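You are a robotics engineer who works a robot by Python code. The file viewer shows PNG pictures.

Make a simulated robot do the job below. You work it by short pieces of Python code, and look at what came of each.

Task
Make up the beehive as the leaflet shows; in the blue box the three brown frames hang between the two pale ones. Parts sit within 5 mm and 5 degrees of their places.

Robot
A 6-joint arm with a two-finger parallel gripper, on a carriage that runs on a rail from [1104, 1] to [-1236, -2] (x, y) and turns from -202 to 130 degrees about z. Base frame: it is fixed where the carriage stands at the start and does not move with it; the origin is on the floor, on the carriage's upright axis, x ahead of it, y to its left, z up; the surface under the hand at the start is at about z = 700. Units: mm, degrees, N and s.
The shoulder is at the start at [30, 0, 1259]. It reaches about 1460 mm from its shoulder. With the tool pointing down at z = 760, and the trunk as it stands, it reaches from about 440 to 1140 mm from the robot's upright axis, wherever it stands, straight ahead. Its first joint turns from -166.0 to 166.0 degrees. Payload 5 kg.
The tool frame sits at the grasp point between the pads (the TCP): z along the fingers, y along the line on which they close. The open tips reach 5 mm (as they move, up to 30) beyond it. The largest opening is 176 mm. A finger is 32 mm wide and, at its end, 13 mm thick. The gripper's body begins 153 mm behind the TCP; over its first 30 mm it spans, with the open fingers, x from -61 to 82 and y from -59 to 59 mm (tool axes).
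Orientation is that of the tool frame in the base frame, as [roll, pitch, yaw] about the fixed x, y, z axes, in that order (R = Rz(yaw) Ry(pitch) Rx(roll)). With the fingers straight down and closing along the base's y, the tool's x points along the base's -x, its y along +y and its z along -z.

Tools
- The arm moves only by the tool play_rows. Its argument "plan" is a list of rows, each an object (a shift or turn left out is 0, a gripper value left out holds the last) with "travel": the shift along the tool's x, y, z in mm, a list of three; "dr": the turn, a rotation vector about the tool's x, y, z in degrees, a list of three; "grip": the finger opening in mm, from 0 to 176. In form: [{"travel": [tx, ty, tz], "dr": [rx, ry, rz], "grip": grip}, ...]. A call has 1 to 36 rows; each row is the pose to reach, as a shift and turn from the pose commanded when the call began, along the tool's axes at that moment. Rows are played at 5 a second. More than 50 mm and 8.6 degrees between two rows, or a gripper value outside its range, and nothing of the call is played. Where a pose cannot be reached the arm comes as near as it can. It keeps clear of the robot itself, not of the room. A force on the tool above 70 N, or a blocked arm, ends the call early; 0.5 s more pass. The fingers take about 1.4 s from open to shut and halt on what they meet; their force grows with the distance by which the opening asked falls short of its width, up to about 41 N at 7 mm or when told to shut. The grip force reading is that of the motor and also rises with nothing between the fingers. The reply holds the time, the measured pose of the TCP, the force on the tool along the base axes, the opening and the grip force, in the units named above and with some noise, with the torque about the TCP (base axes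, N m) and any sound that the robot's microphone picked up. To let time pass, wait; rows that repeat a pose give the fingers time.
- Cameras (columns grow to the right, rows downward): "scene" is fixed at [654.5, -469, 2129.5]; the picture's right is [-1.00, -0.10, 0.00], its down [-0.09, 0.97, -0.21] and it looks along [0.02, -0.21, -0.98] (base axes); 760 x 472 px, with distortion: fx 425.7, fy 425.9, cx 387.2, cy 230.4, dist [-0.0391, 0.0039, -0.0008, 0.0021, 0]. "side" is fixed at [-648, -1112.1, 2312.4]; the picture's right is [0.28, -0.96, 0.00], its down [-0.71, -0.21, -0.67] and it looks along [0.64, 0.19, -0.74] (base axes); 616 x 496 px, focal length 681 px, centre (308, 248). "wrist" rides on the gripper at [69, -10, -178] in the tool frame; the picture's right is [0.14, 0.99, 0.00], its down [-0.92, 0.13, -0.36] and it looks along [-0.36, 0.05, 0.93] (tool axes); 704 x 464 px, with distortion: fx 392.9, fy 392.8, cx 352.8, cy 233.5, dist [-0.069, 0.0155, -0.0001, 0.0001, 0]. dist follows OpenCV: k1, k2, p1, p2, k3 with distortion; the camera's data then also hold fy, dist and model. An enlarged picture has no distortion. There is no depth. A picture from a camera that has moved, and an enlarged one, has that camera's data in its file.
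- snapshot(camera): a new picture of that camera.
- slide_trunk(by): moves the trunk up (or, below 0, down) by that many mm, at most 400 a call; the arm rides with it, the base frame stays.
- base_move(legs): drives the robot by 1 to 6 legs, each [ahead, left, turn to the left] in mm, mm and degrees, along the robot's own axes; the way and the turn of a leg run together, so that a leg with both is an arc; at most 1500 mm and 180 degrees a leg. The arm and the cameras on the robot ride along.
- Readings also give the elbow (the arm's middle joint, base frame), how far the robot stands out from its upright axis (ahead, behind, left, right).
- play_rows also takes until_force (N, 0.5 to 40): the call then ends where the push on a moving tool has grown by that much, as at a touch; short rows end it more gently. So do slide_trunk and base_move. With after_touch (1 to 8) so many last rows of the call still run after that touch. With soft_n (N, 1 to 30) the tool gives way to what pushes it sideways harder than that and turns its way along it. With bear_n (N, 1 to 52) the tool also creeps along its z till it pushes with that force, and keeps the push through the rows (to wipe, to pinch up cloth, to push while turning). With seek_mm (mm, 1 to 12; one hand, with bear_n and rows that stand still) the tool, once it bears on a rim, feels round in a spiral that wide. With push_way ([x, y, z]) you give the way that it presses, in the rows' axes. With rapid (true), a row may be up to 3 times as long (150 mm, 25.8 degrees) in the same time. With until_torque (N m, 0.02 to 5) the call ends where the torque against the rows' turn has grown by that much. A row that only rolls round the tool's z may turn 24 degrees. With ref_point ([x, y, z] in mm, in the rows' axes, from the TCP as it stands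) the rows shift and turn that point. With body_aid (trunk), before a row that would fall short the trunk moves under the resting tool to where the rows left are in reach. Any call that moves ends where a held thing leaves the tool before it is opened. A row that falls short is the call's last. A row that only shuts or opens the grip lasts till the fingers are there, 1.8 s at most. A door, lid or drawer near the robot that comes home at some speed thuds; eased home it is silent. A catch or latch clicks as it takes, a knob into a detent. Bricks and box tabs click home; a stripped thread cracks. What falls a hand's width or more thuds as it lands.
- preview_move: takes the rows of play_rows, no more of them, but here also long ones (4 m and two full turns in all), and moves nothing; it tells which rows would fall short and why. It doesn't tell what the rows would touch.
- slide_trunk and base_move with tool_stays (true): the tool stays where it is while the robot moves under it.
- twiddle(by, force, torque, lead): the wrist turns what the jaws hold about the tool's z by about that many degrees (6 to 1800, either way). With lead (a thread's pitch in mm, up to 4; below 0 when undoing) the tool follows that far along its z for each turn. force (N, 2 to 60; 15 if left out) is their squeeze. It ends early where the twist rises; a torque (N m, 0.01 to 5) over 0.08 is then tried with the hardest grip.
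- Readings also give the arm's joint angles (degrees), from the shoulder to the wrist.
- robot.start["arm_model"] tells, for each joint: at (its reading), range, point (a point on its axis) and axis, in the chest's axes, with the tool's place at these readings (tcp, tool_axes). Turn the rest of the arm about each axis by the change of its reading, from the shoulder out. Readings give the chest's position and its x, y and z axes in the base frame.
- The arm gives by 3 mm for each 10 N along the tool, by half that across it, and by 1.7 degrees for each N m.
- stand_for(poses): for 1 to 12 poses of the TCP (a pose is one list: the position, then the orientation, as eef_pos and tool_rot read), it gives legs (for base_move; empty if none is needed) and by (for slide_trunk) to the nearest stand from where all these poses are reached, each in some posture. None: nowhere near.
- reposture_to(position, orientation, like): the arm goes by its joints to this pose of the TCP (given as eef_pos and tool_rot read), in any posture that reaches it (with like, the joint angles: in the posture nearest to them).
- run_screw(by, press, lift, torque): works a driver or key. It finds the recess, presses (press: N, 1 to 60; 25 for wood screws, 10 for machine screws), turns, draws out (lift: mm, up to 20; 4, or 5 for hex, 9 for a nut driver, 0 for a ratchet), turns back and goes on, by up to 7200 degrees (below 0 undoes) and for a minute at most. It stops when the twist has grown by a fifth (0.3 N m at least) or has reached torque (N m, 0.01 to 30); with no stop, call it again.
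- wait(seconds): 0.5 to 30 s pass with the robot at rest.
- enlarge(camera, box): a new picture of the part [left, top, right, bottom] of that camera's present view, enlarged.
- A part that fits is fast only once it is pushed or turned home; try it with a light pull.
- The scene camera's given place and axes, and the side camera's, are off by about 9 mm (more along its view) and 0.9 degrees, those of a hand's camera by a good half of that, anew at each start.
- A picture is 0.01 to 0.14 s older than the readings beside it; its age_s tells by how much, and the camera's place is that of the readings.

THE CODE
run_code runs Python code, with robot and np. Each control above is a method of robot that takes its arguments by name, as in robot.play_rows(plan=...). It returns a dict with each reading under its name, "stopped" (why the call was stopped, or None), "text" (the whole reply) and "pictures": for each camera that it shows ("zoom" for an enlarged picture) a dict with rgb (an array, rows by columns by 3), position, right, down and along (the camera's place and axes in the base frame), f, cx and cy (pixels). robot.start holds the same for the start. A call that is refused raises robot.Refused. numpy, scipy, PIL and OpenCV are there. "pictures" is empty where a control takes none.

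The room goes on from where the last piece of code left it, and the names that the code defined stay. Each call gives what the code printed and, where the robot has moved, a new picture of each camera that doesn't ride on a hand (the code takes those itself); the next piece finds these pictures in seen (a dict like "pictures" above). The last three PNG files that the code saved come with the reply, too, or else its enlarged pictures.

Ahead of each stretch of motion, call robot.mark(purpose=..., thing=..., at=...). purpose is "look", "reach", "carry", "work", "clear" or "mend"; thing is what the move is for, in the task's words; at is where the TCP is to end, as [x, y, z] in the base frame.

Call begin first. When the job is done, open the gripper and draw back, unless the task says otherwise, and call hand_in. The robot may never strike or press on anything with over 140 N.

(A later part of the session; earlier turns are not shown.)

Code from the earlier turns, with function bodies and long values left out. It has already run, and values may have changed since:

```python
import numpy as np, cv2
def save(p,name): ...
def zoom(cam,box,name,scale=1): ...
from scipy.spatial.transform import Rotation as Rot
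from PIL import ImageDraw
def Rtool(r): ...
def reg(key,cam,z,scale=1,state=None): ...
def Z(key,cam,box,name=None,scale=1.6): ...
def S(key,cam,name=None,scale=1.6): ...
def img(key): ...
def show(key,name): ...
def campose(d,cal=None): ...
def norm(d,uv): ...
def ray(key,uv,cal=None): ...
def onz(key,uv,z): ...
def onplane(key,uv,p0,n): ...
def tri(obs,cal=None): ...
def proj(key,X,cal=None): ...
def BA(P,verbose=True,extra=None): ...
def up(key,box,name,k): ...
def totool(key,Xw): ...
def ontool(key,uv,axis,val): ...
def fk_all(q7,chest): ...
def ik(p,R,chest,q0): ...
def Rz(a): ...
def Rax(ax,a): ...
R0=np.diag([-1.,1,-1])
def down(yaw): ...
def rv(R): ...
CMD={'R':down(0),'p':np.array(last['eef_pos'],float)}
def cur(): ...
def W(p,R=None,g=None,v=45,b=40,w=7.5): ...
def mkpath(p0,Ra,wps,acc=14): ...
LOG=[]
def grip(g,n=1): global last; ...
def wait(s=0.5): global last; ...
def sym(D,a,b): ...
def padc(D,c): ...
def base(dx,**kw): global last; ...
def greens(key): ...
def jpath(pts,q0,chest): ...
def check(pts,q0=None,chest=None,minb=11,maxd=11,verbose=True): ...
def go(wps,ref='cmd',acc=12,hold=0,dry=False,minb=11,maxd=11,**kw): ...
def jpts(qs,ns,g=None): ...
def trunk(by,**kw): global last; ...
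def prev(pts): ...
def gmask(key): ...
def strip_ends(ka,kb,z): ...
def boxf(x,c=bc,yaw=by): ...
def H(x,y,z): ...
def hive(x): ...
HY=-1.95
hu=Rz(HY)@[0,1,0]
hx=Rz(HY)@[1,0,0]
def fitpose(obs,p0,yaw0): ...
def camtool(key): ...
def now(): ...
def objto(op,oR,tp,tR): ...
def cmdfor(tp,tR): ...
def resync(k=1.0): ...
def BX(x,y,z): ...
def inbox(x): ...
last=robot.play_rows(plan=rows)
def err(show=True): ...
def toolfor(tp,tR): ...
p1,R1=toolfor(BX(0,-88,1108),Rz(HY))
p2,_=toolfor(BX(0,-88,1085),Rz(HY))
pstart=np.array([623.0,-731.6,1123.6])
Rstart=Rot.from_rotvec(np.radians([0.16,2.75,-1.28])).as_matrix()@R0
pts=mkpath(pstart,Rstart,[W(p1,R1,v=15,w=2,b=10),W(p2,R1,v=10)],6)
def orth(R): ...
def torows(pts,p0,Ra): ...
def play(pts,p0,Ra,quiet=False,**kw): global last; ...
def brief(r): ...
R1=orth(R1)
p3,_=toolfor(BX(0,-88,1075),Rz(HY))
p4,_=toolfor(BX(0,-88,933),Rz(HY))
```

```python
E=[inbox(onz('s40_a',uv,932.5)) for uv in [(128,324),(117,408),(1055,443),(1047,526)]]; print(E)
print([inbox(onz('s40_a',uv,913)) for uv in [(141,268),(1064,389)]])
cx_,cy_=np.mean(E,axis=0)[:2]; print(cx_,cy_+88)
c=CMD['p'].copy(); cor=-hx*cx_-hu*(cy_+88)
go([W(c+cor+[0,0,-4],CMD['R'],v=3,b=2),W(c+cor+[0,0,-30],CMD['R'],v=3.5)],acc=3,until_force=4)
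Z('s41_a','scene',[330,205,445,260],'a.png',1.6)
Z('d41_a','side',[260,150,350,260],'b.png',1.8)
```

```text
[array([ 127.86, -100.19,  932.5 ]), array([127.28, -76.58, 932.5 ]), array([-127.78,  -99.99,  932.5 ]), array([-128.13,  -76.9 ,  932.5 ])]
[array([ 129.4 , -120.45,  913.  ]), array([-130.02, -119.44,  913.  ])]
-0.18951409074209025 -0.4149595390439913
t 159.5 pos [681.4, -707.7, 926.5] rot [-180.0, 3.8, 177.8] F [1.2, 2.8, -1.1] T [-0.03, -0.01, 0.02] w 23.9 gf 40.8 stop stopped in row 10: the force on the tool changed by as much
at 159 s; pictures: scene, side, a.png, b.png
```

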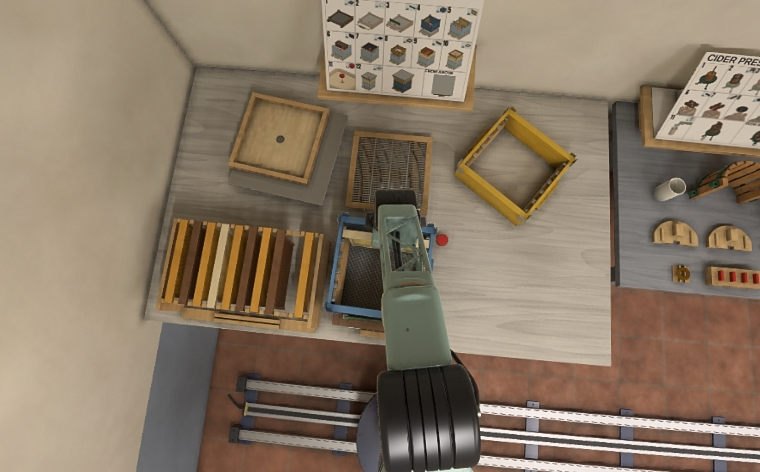

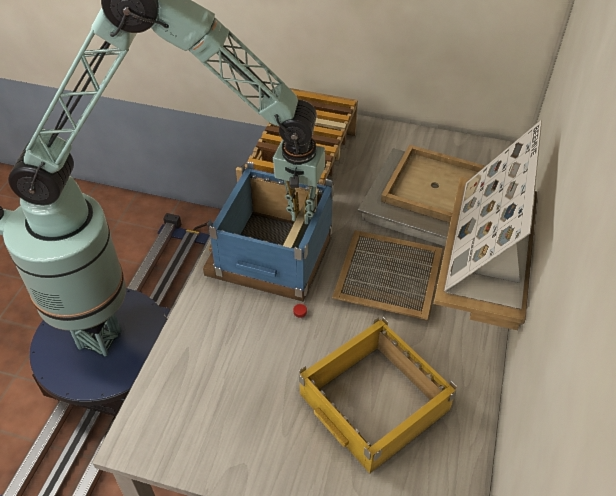

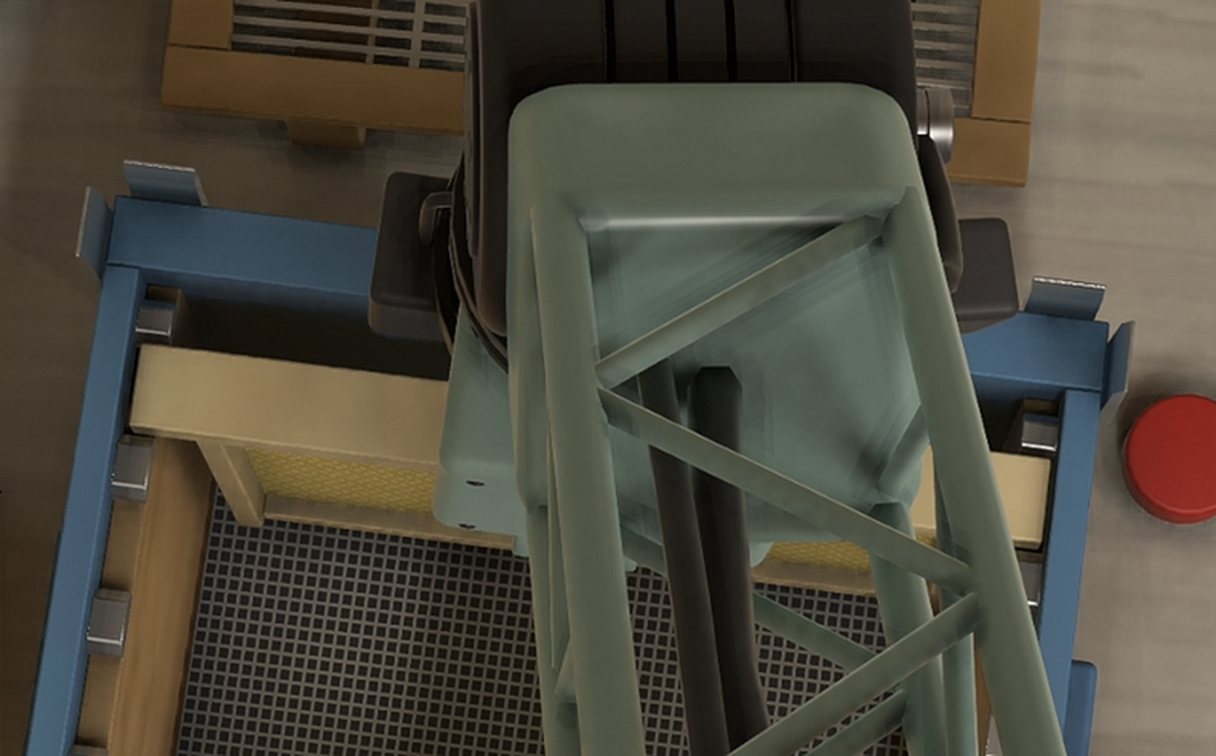

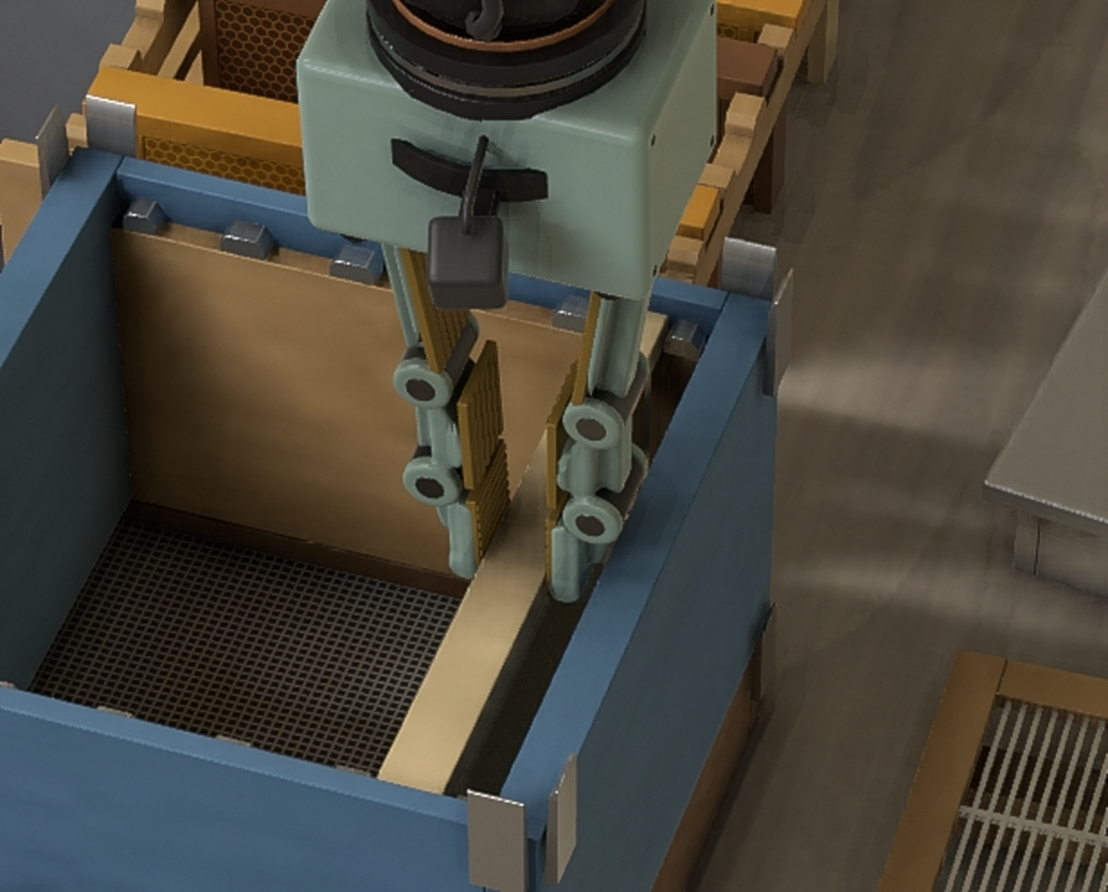

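```python
Z('r_a','scene',[155,210,245,320],'a.png',1.6)
Z('r_b','scene',[230,218,325,328],'b.png',1.6)
```

```text
at 159 s; pictures: a.png, b.png
```

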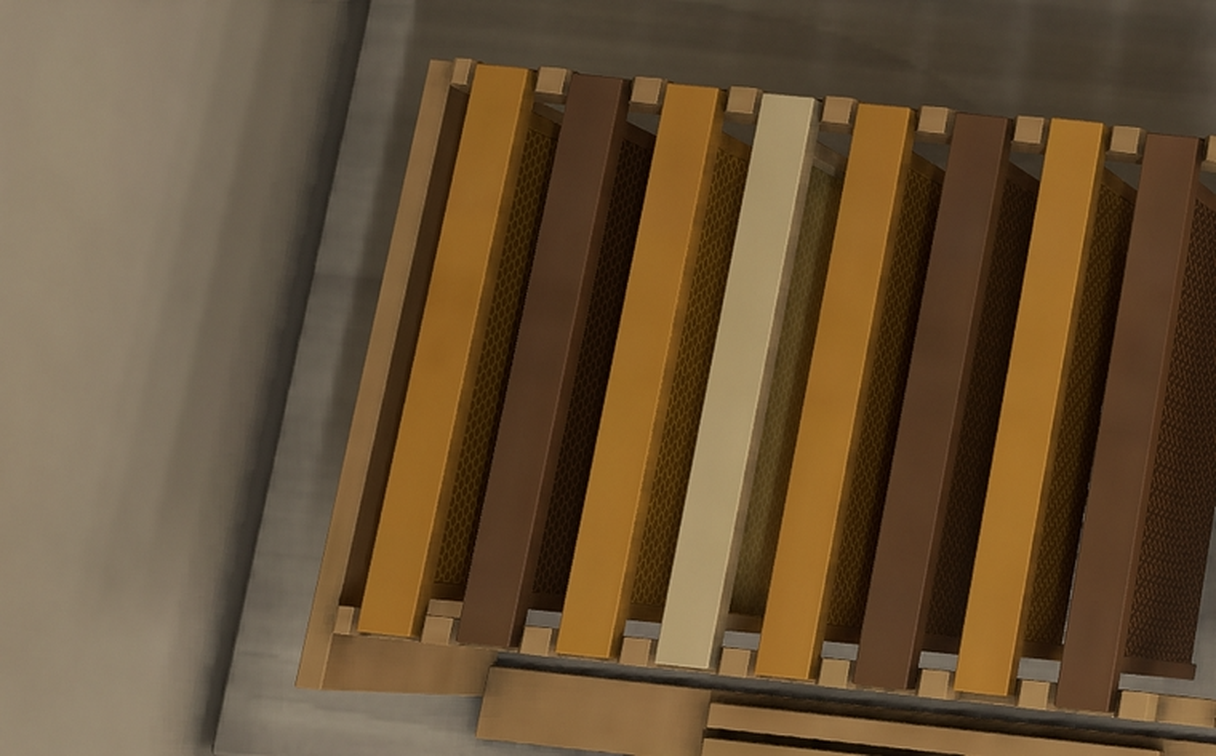

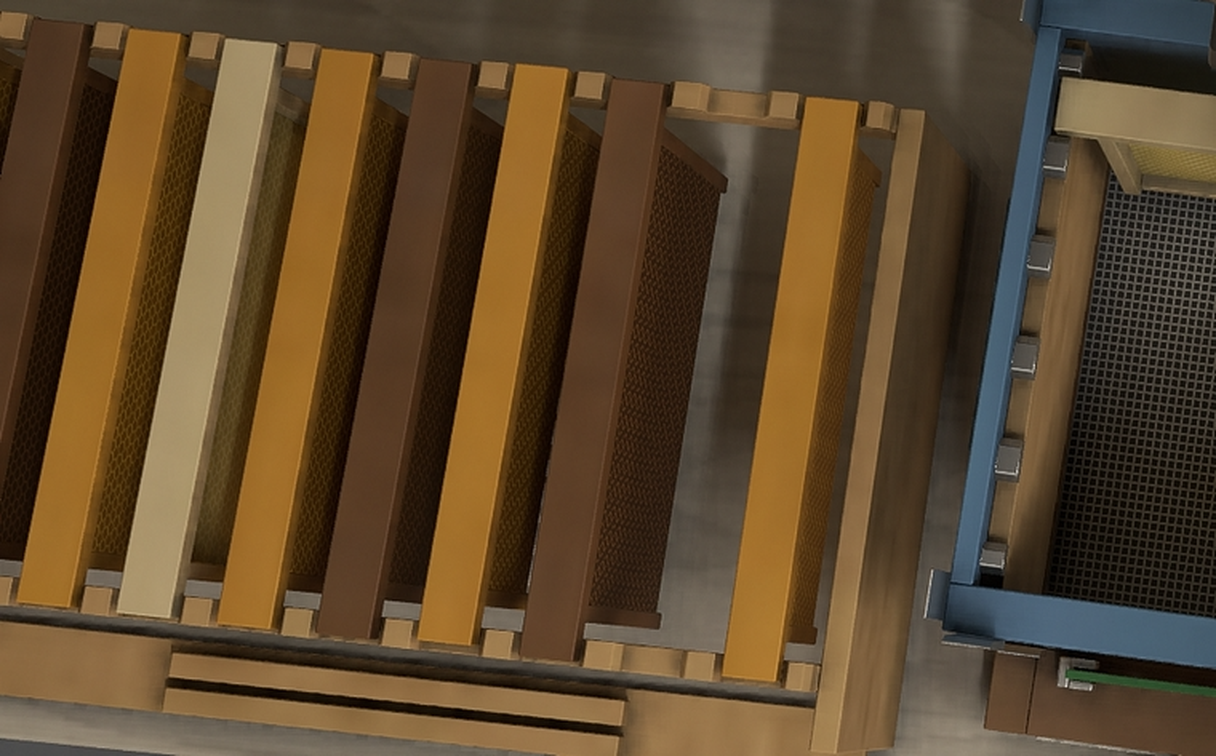

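```python
FRM={}
for n,k,uvs in [('O5','r_a',[(476,64),(527,67),(358,631),(411,635)]),('B3','r_a',[(572,73),(623,77),(458,643),(512,647)]),('O4','r_a',[(667,84),(717,87),(556,653),(610,657)]),('P2','r_a',[(762,93),(813,97),(656,665),(708,668)]),('O3','r_a',[(858,103),(909,107),(755,676),(809,680)]),('B2','r_a',[(954,113),(1005,117),(855,686),(908,690)]),('O2','r_a',[(1051,118),(1102,122),(955,693),(1009,697)]),('B1','r_a',[(1147,134),(1198,138),(1056,707),(1110,711)]),('O1','r_b',[(806,97),(856,100),(723,678),(776,681)])]:
    C=np.array([onz(k,uv,868.5) for uv in uvs]); b=C[:2].mean(0); f=C[2:].mean(0); yaw=-np.degrees(np.arctan2((f-b)[0],(f-b)[1]))
    FRM[n]=(C.mean(0),yaw); print(n,C.mean(0),round(yaw,2),np.linalg.norm(f-b).round(1),np.linalg.norm(C[0]-C[1]).round(1))
def to_frame(n,zlift,first_up=True):
    fp=FRM[n][0]*[1,1,0]+[0,0,887.]; Rr=down(-90+FRM[n][1]); c=CMD['p'].copy()
    robot.mark(purpose='reach',thing={'P':'pale frame','B':'brown frame','O':'orange frame'}[n[0]],at=list(fp))
    zz=max(zlift,c[2]+30)
    mid=fp*[1,1,0]+[0,0,zz]; 
    k=np.clip((900-c[0])/(fp[0]-c[0]),0,1); Rm=Rot.from_rotvec(k*Rot.from_matrix(Rr@CMD['R'].T).as_rotvec()).as_matrix()@CMD['R']
    wp=[W([c[0],c[1],zz],CMD['R'],v=22,b=18)]
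    if fp[0]>1000: wp+=[W(c+k*(mid-c)*[1,1,0]+[0,0,zz-c[2]],Rm,v=42,w=7.5,b=60),W(fp+[0,0,55],Rr,v=42,w=7.5,b=25)]
    else: wp+=[W(mid,Rr,v=42,w=7.5,b=30)]
    wp+=[W(fp+[0,0,19],Rr,v=25)]
    go(wp,hold=1); e=err(); return fp,Rr
robot.mark(purpose='clear',thing='pale frame',at=[681,-708,985])
grip(29.5)
fp,Rr=to_frame('P2',985)
S('w42','wrist','a.png',1.7)
Z('s42_a','scene',[315,200,455,345],'b.png',1.6)
```

```text
O5 [1311.96 -588.01  868.5 ] -0.26 254.9 23.3
B3 [1267.58 -587.46  868.5 ] -0.17 255.6 23.4
O4 [1224.19 -587.02  868.5 ] -0.23 255.0 22.8
P2 [1180.42 -586.54  868.5 ] -0.25 255.5 23.3
O3 [1136.38 -585.98  868.5 ] -0.24 255.7 23.3
B2 [1092.57 -585.73  868.5 ] -0.3 255.3 23.2
O2 [1048.68 -587.29  868.5 ] -0.33 256.0 23.2
B1 [1004.34 -584.85  868.5 ] -0.27 254.5 23.2
O1 [ 916.93 -584.95  868.5 ] -0.18 255.5 22.4
t 160.2 pos [681.4, -707.3, 927.0] rot [-179.9, 3.8, 177.8] F [1.3, 2.1, 1.1] T [-0.04, 0.02, 0.03] w 28.6 gf 0.1 stop  ['mean force: [0.48, 2.18, 1.22]']
t 164.5 pos [1181.7, -587.3, 907.2] rot [-179.8, 0.1, 89.5] F [-0.1, 0.3, 0.4] T [-0.01, -0.02, -0.02] w 28.6 gf 0.0 stop  
err [ 0.42 -0.61  1.29] [-0.11  0.23 -0.29]
at 165 s; pictures: scene, side, a.png, b.png
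```

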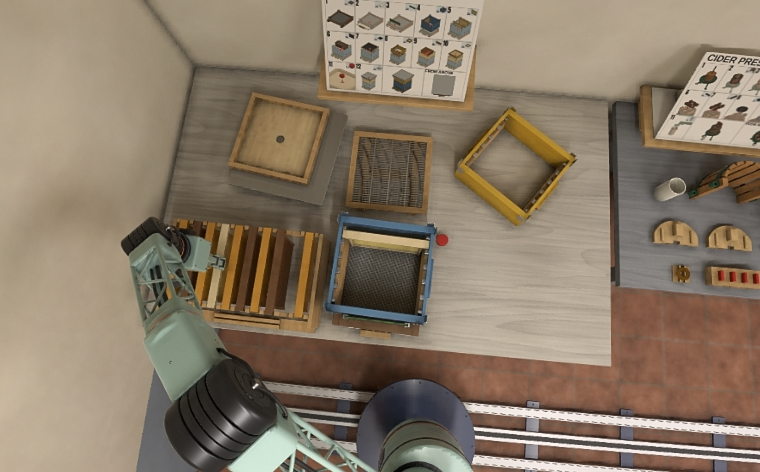

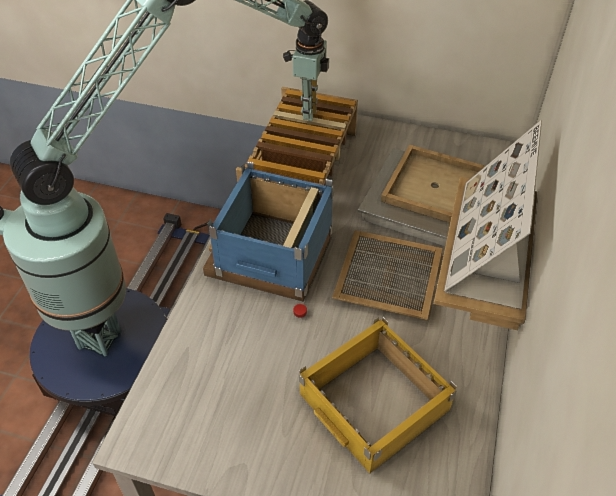

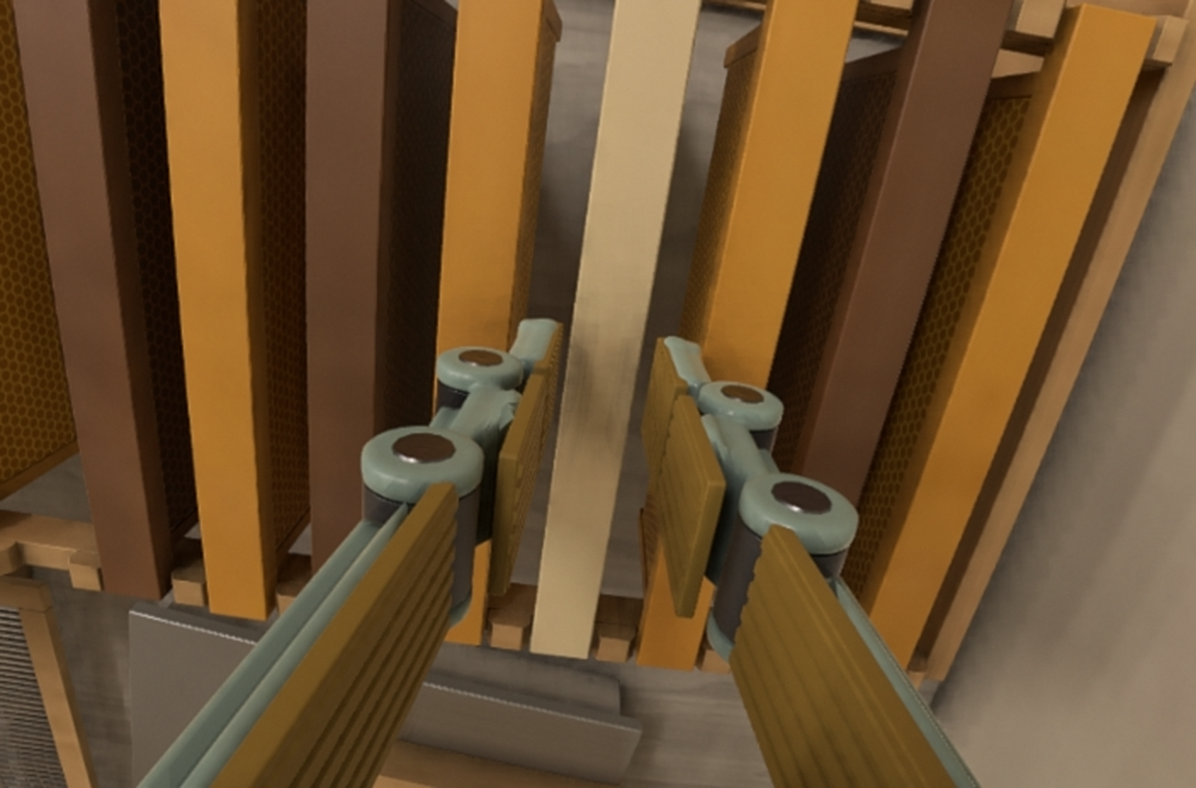

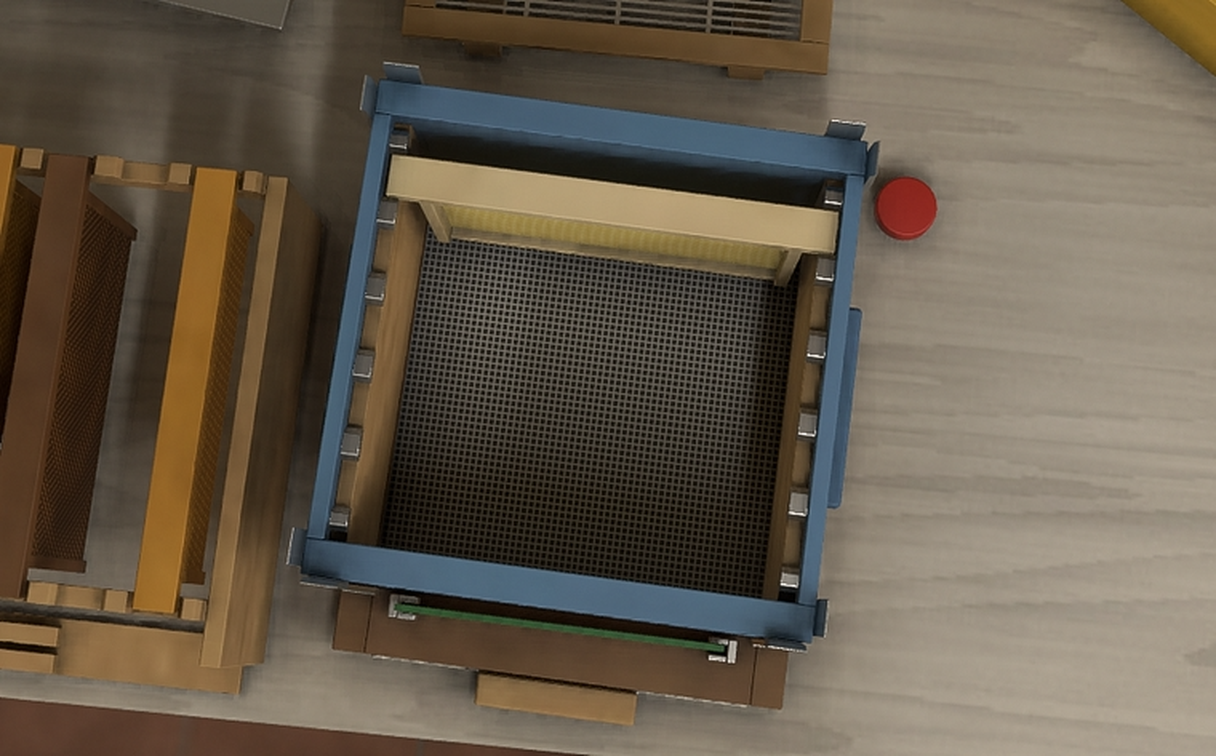

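```python
def grab_carry(n,sy,ztop,fh,name):
    global G
    fp=FRM[n][0]*[1,1,0]+[0,0,887.]; Rr=down(-90+FRM[n][1])
    r=go([W(fp,Rr,v=8)],until_force=6)
    assert not r['stopped']
    grip(0); assert 21<last['grip_width']<26
    p,R=now(); p=(p+cur()[0])/2
    o=R.T@(FRM[n][0]*[1,1,0]+[0,0,868.]-p); o[1]=0; print('frame in tool',o)
    G=dict(o=o,n=n)
    Rb=down(HY+0.2)
    def tp(z): return BX(0,sy,z)-Rb@o
    robot.mark(purpose='carry',thing=name,at=list(tp(ztop-5.5)))
    c=CMD['p'].copy(); zc=ztop+18+18+fh+19; z1=868+fh+19+22
    wp=[W(c+[0,0,25],Rr,v=12,b=8)]
    if fp[0]>1060 and zc>z1+10:
        k=(c[0]-985)/(c[0]-tp(0)[0]); Rm=Rot.from_rotvec(k*Rot.from_matrix(Rb@Rr.T).as_rotvec()).as_matrix()@Rr
        wp+=[W([c[0],c[1],z1+12],Rr,v=38,b=25),W((c+k*(tp(0)-c))*[1,1,0]+[0,0,zc+4],Rm,v=38,w=6.5,b=30)]
    else: wp+=[W([c[0],c[1],max(zc,z1)+6],Rr,v=38,b=25)]
    wp+=[W(tp(zc-19+4),Rb,v=38,w=6.5,b=22),W(tp(ztop+fh+8),Rb,v=20,b=10),W(tp(ztop+20),Rb,v=28)]
    pts,Q=go(wp,dry=True,acc=10)
    # clearance check: frame bottom corners against the box rim
    for p_,R_,_ in pts:
        for sx in (-111,111):
            q=inbox(p_+R_@(o+[sx,0,fh]))
            if q[2]<ztop+21 and max(abs(q[0]),abs(q[1]))<165: assert abs(q[0])<116 and abs(q[1]-sy)<6,(q,)
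    go(wp,acc=10,hold=1); err()
def look_slot(sy,z):
    pc=proj('s15',[BX(140,sy,z),BX(-140,sy,z)])/1.6; x0,x1=pc[0,0]-6,pc[1,0]+6; y=pc[:,1].mean()
    Z('sl','scene',[int(x0),int(y-25),int(x1),int(y+25)],None,1.6)
    im=img('sl'); dr=ImageDraw.Draw(im)
    for sx in (-1,1):
        for yy in (-12,12):
            u,v=proj('sl',BX(sx*128,sy+yy,z))[0]; dr.line([u-6,v,u+6,v],fill=(255,0,0)); dr.line([u,v-6,u,v+6],fill=(255,0,0))
    im.save('a.png')
    S('wl','wrist',None,1.7); im=img('wl'); dr=ImageDraw.Draw(im)
    for yy in (-12,12):
        u,v=proj('wl',BX(128,sy+yy,z))[0]; dr.line([u-6,v,u+6,v],fill=(255,0,0)); dr.line([u,v-6,u,v+6],fill=(255,0,0))
    im.save('b.png')
grab_carry('P2',88,913,150,'pale frame')
look_slot(88,cur()[0][2]-G['o'][2])
```

```text
t 165.7 pos [1180.5, -586.4, 887.5] rot [-179.8, 0.0, 89.5] F [0.1, -0.3, -0.2] T [0.01, 0.0, -0.02] w 29.2 gf 0.1 stop  
t 166.5 pos [1180.4, -586.3, 887.7] rot [-179.8, 0.0, 89.5] F [0.1, -0.4, -0.4] T [0.0, 0.06, 0.02] w 24.1 gf 40.9 stop  ['mean force: [-0.02, 0.3, 0.17]']
frame in tool [-0.45  0.   19.52]
check True 30 rows; min bend 35.9 max step [3.  2.8 0.  4.  0.  3.6 9.3] err 0.0 end [ 73.  18.   0. 126.   0.  36. -71.] elbow range 76.0 126.0
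t 173.0 pos [688.6, -532.0, 953.2] rot [-179.7, 0.1, 178.0] F [-0.6, 0.8, -0.6] T [-0.02, -0.02, 0.01] w 24.1 gf 41.2 stop  
err [-0.8  -0.42  1.78] [-0.26 -0.1  -0.21]
at 173 s; pictures: scene, side, a.png, b.png
```

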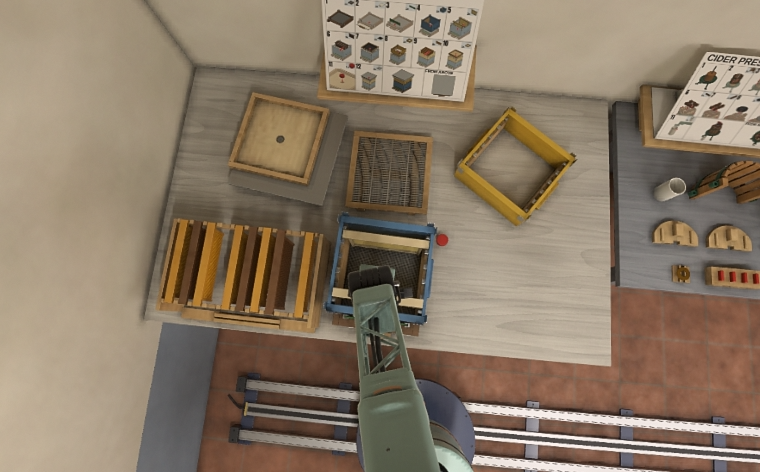

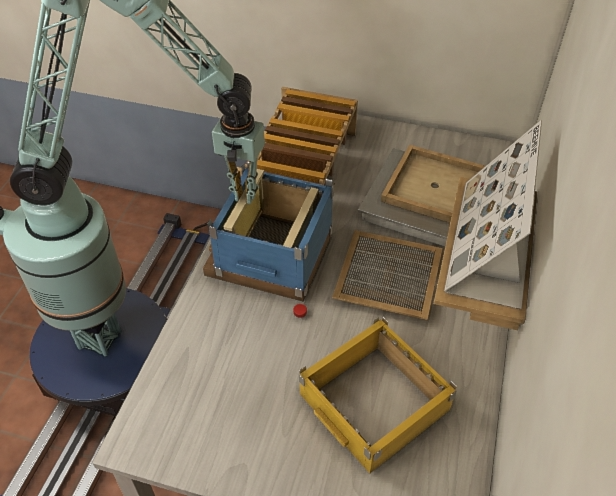

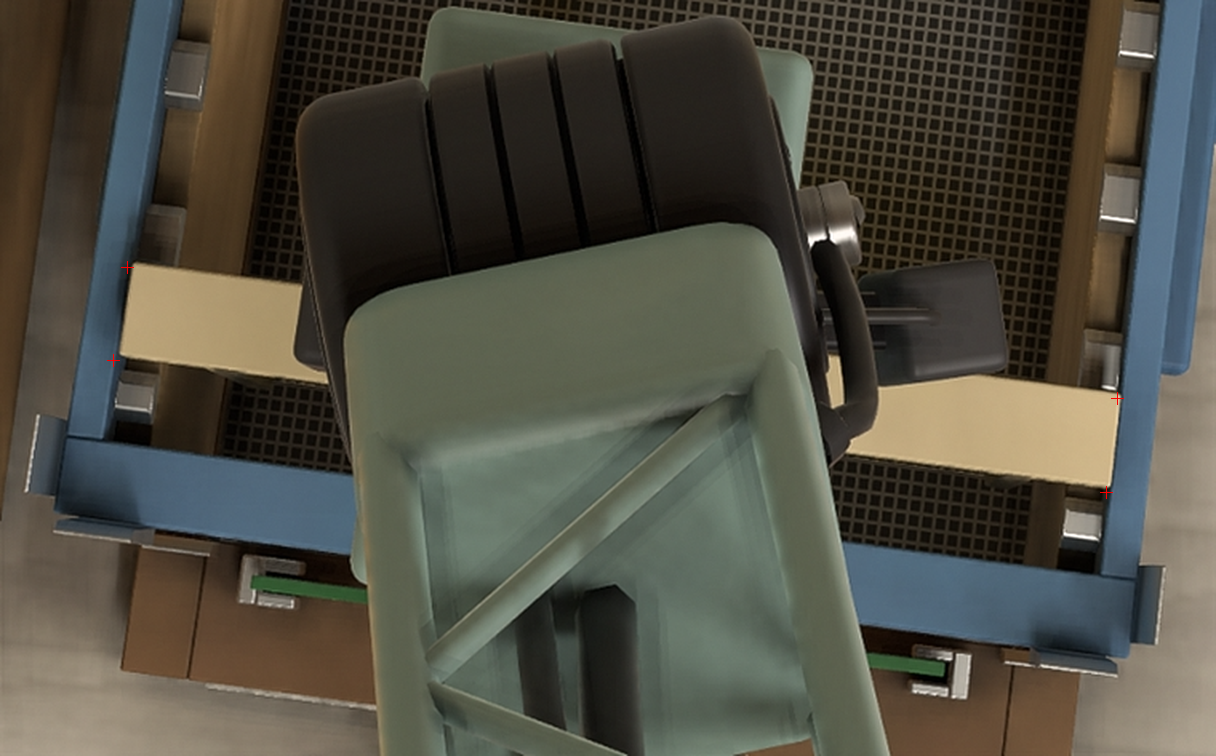

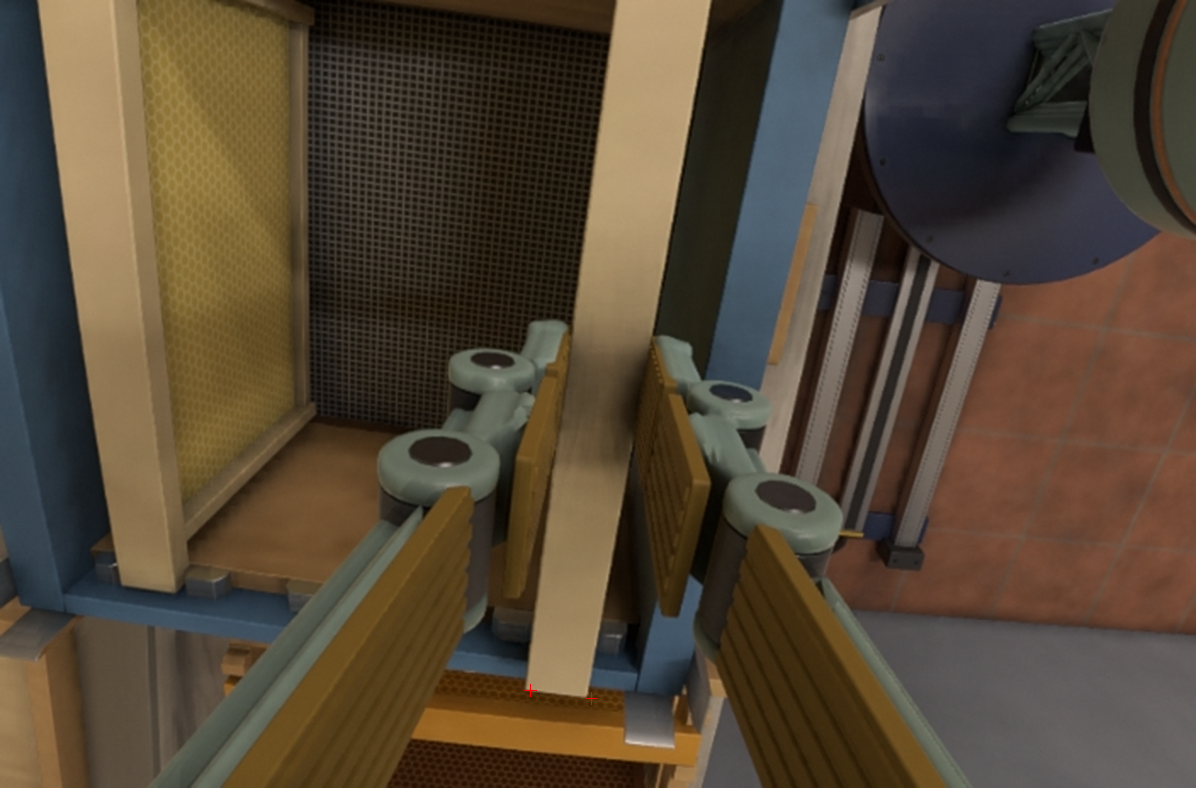

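```python
def seat(dx,dy,ztop):
    c=CMD['p'].copy(); cor=hx*dx+hu*dy; zt=cur()[0][2]-G['o'][2]; dz=zt-(ztop-5.5)
    r=go([W(c+cor+[0,0,-4],CMD['R'],v=3,b=2),W(c+cor+[0,0,-dz-3],CMD['R'],v=3.5)],acc=3,until_force=5)
    z=cur()[0][2]-G['o'][2]; print('frame top',round(z,1)); return abs(z-(ztop-5.5))<2.5
def release_to(n,zl,name):
    robot.mark(purpose='clear',thing=name,at=[CMD['p'][0],CMD['p'][1],zl])
    grip(29.5)
    if n:
        to_frame(n,zl); S('wh','wrist','a.png',1.7); Z('sh','scene',[315,195,455,340],'b.png',1.6)
if seat(1.1,0.9,913): release_to('B1',985,'pale frame')
```

```text
t 175.6 pos [691.9, -530.6, 928.5] rot [-179.8, 0.0, 178.0] F [0.1, 1.0, 2.2] T [0.01, -0.67, 0.1] w 24.1 gf 40.6 stop stopped in row 10: the force on the tool changed by as much  
frame top 909.0
t 176.1 pos [691.5, -531.4, 928.9] rot [-179.8, 0.1, 178.0] F [0.3, -3.1, -0.1] T [0.02, 0.0, -0.01] w 28.7 gf 0.0 stop  ['mean force: [0.09, -1.16, 0.91]']
t 180.3 pos [1004.4, -585.4, 905.2] rot [-180.0, 0.3, 89.6] F [0.4, 0.4, -0.2] T [0.03, -0.02, -0.02] w 29.2 gf 0.1 stop  
err [-0.13 -0.24 -0.26] [-0.31 -0.05 -0.11]
at 180 s; pictures: scene, side, a.png, b.png
```

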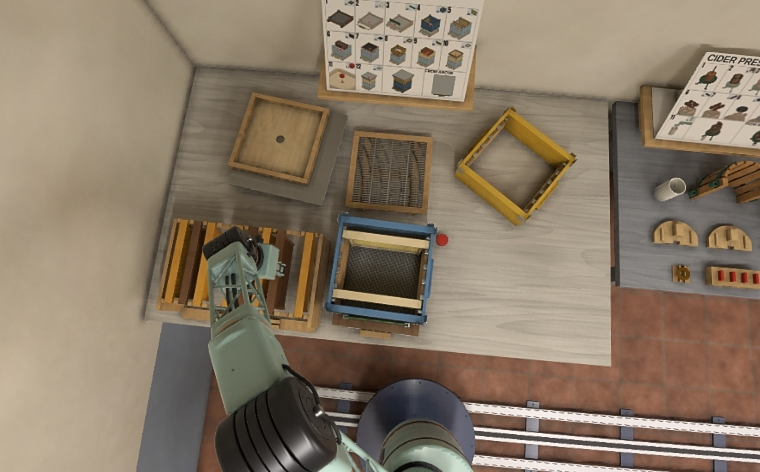

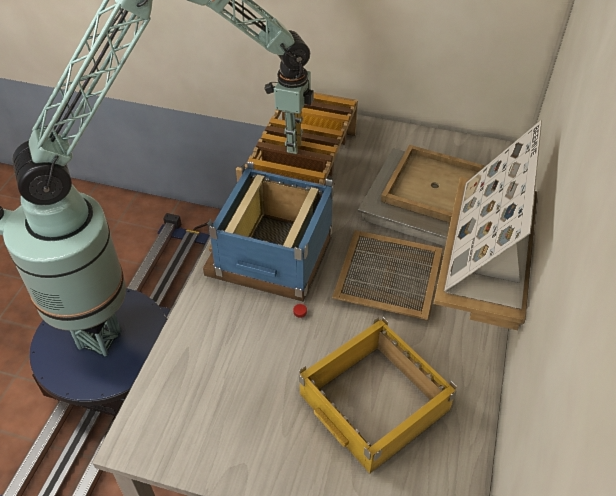

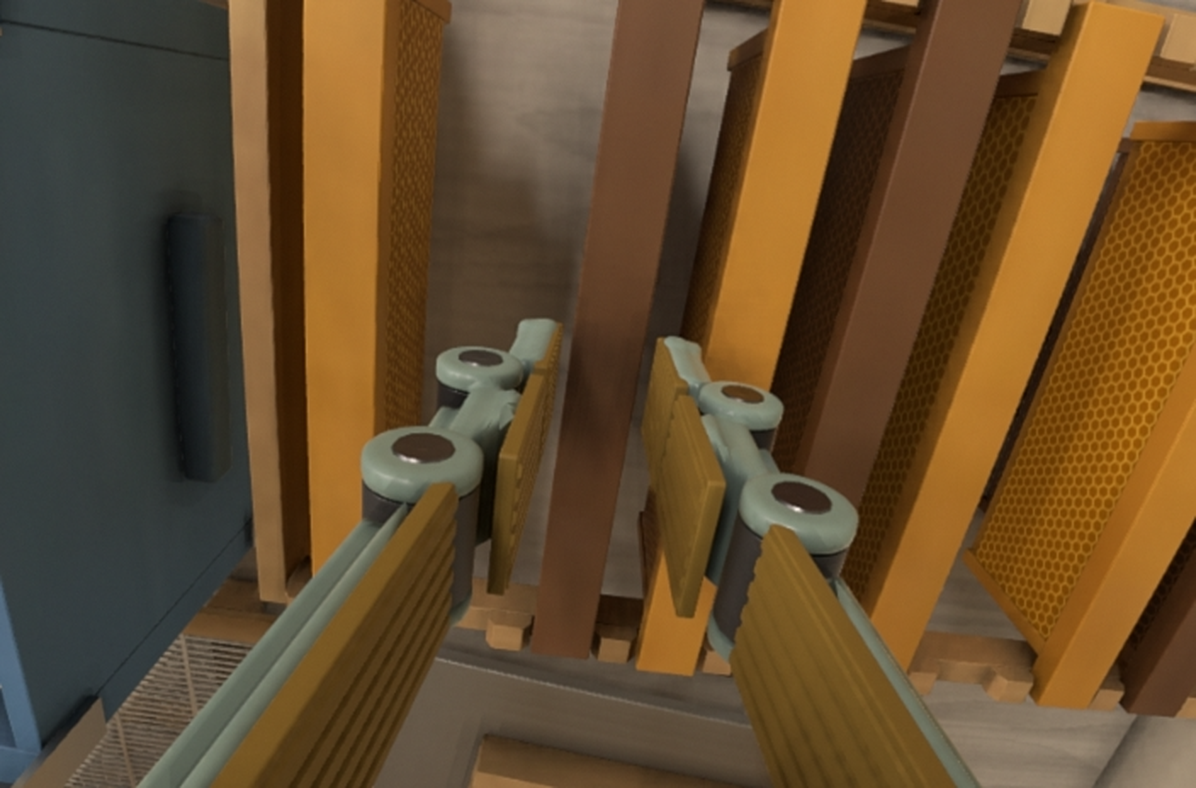

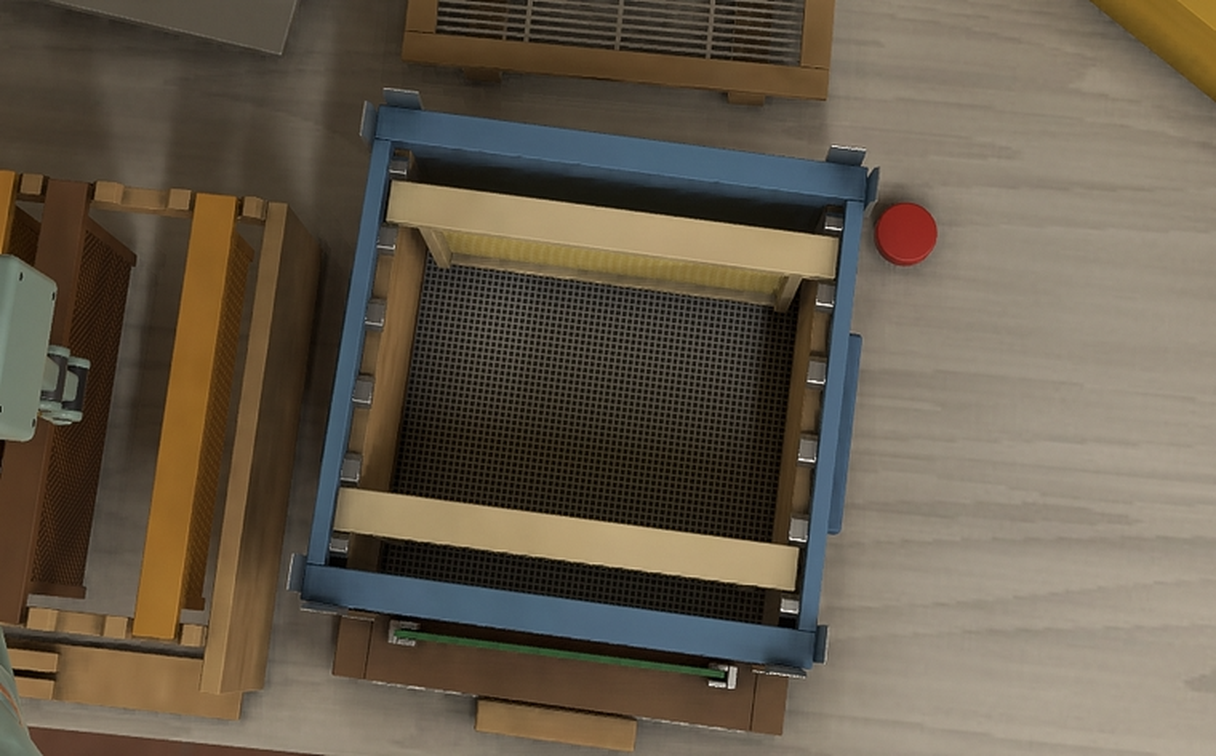

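```python
def side_check(slots,ztop,name='c.png'):
    pc=proj('d15',[BX(sx*150,sy*150,ztop) for sx in(-1,1) for sy in (-1,1)])/1.8
    Z('dc','side',[int(pc[:,0].min()),int(pc[:,1].min())-5,int(pc[:,0].max()),int(pc[:,1].max())+5],None,1.8)
    im=img('dc'); dr=ImageDraw.Draw(im)
    for sy in slots:
        for sx in (-1,1):
            for yy in (-12,12):
                u,v=proj('dc',BX(sx*128,sy+yy,ztop-5.5))[0]; dr.line([u-5,v,u+5,v],fill=(255,0,0)); dr.line([u,v-5,u,v+5],fill=(255,0,0))
    im.save(name)
side_check([-88,88],913)
```

```text
at 180 s; pictures: c.png
```

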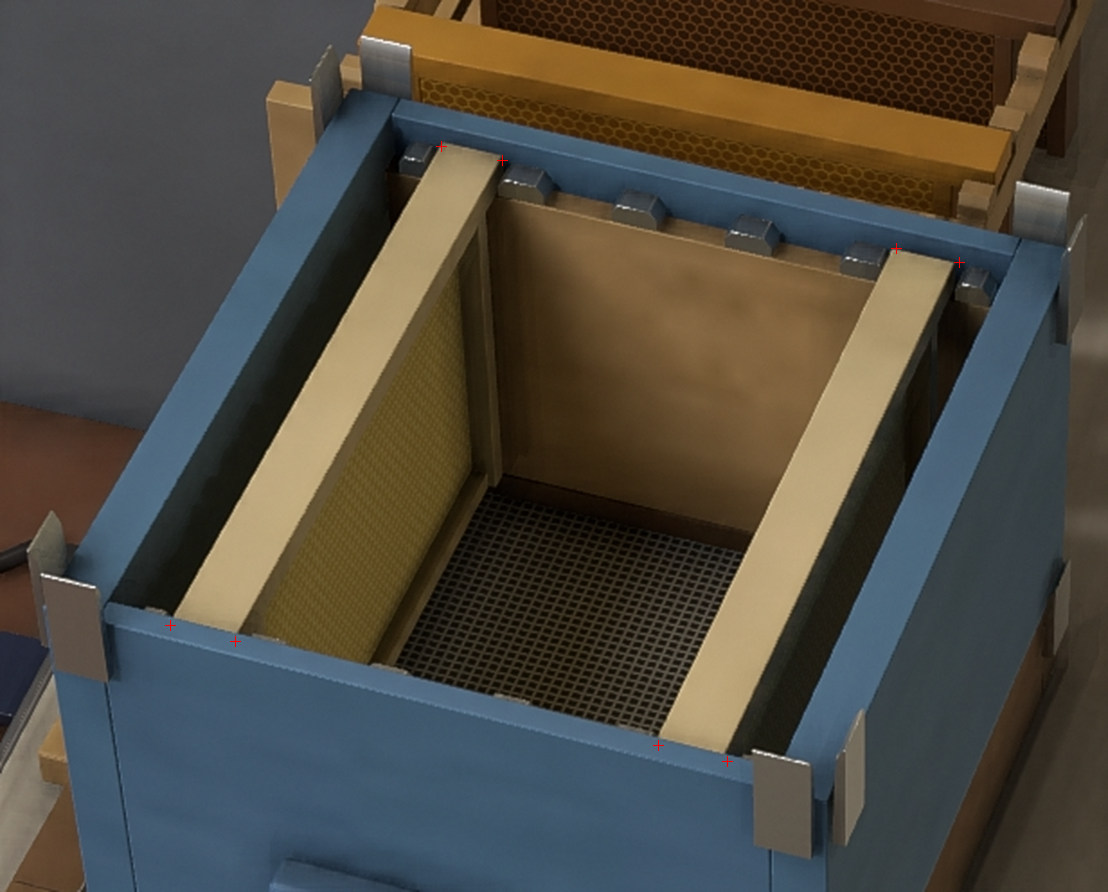

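```python
grab_carry('B1',-44,913,150,'brown frame')
look_slot(-44,cur()[0][2]-G['o'][2])
```

```text
t 181.4 pos [1004.5, -585.1, 886.7] rot [-179.9, 0.2, 89.6] F [0.8, 0.5, 0.0] T [-0.01, 0.0, -0.02] w 29.2 gf 0.1 stop  
t 182.2 pos [1004.5, -585.1, 887.2] rot [-180.0, 0.3, 89.6] F [0.5, 0.2, -0.1] T [-0.05, -0.03, -0.04] w 24.0 gf 40.2 stop  ['mean force: [-0.1, 0.33, -0.15]']
frame in tool [ 0.21  0.   19.2 ]
check True 31 rows; min bend 42.2 max step [2.  1.8 0.  2.5 0.  3.9 8.3] err 0.0 end [ 76.  26.   0. 110.   0.  43. -75.] elbow range 91.0 110.0
t 188.8 pos [683.6, -663.7, 950.9] rot [-179.9, -0.1, 178.1] F [-0.3, -0.7, -1.7] T [0.04, 0.01, 0.03] w 24.0 gf 40.6 stop  
err [-1.92 -0.2  -1.18] [-0.12  0.06 -0.16]
at 189 s; pictures: scene, side, a.png, b.png
```

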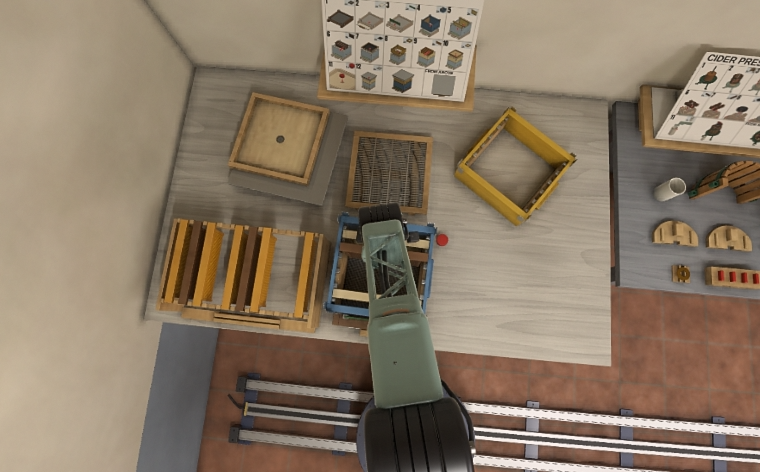

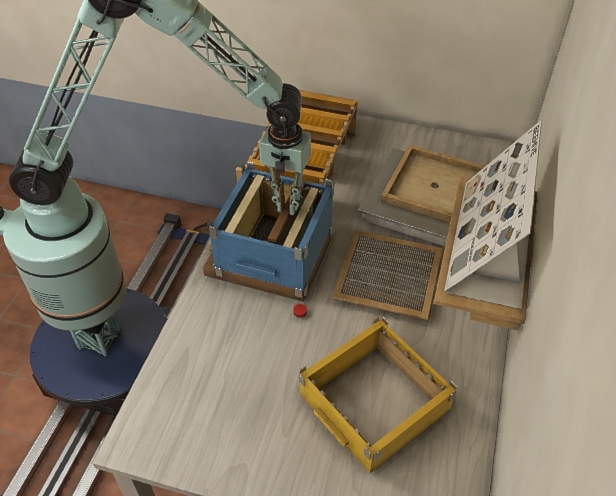

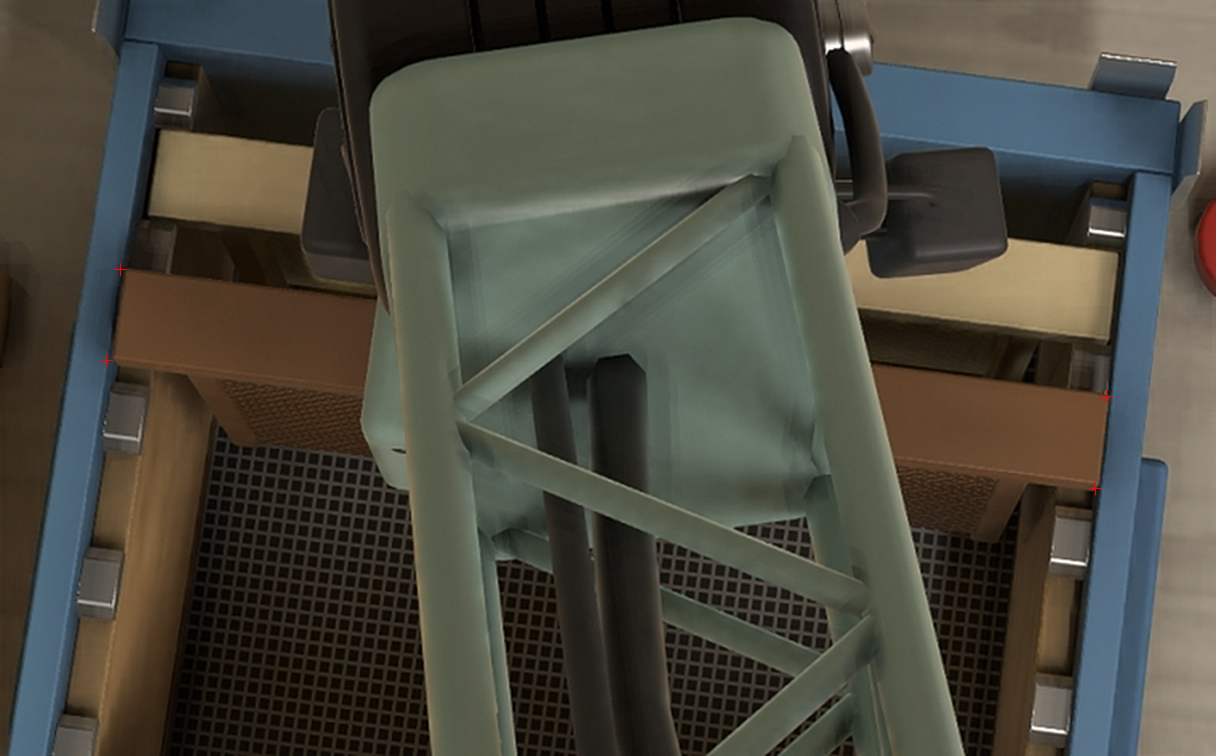

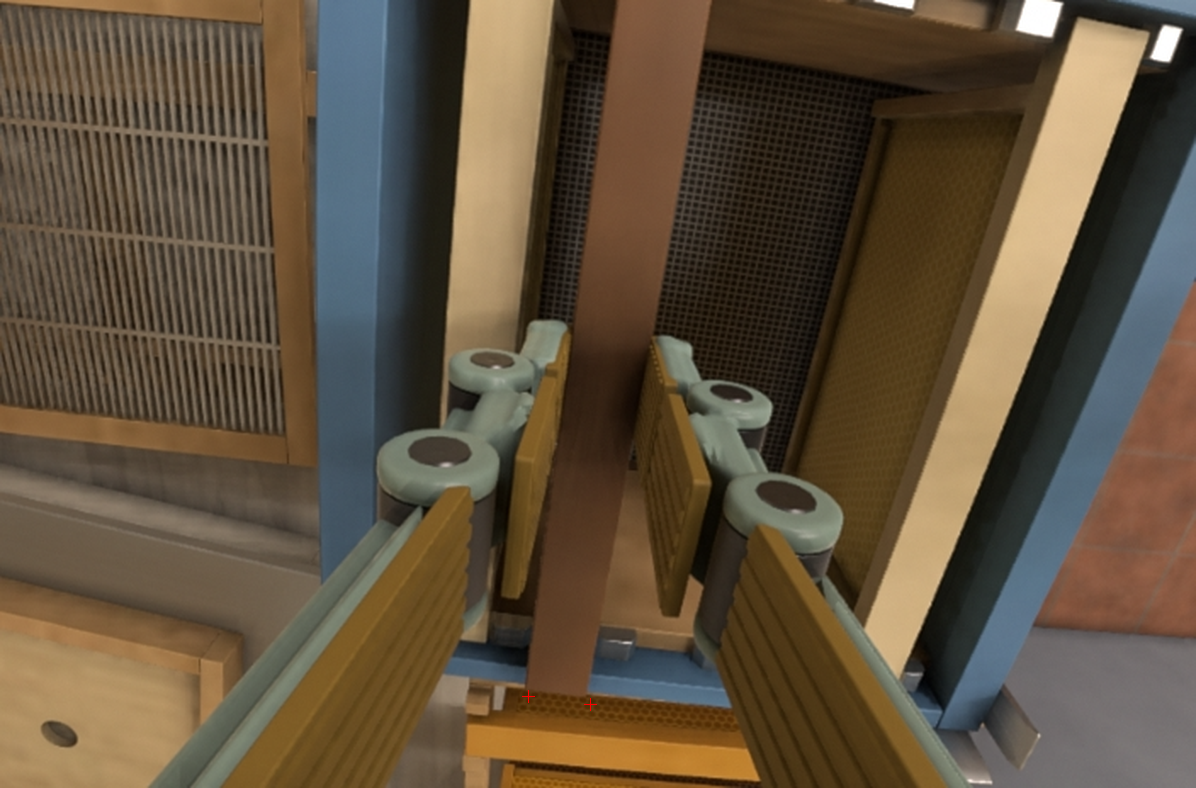

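```python
if seat(0.5,0.4,913):
    release_to('B2',985,'brown frame'); side_check([-88,-44,88],913)
```

```text
t 191.3 pos [686.0, -663.9, 927.5] rot [-179.9, 0.0, 178.1] F [-0.2, 0.6, 1.3] T [0.07, 0.63, -0.08] w 24.0 gf 40.8 stop stopped in row 9: the force on the tool changed by as much a 
frame top 908.3
t 191.9 pos [686.3, -663.8, 927.4] rot [-179.9, -0.1, 178.1] F [-0.1, -0.2, 0.2] T [-0.01, 0.02, -0.01] w 29.1 gf 0.1 stop  ['mean force: [0.2, 0.14, 0.4]']
t 196.2 pos [1093.2, -587.6, 906.1] rot [-179.9, 0.2, 89.7] F [0.2, 0.1, -0.9] T [0.0, -0.01, 0.0] w 29.1 gf 0.1 stop  
err [ 0.2  -1.42 -0.28] [-0.24  0.01 -0.01]
at 196 s; pictures: scene, side, a.png, b.png, c.png
```

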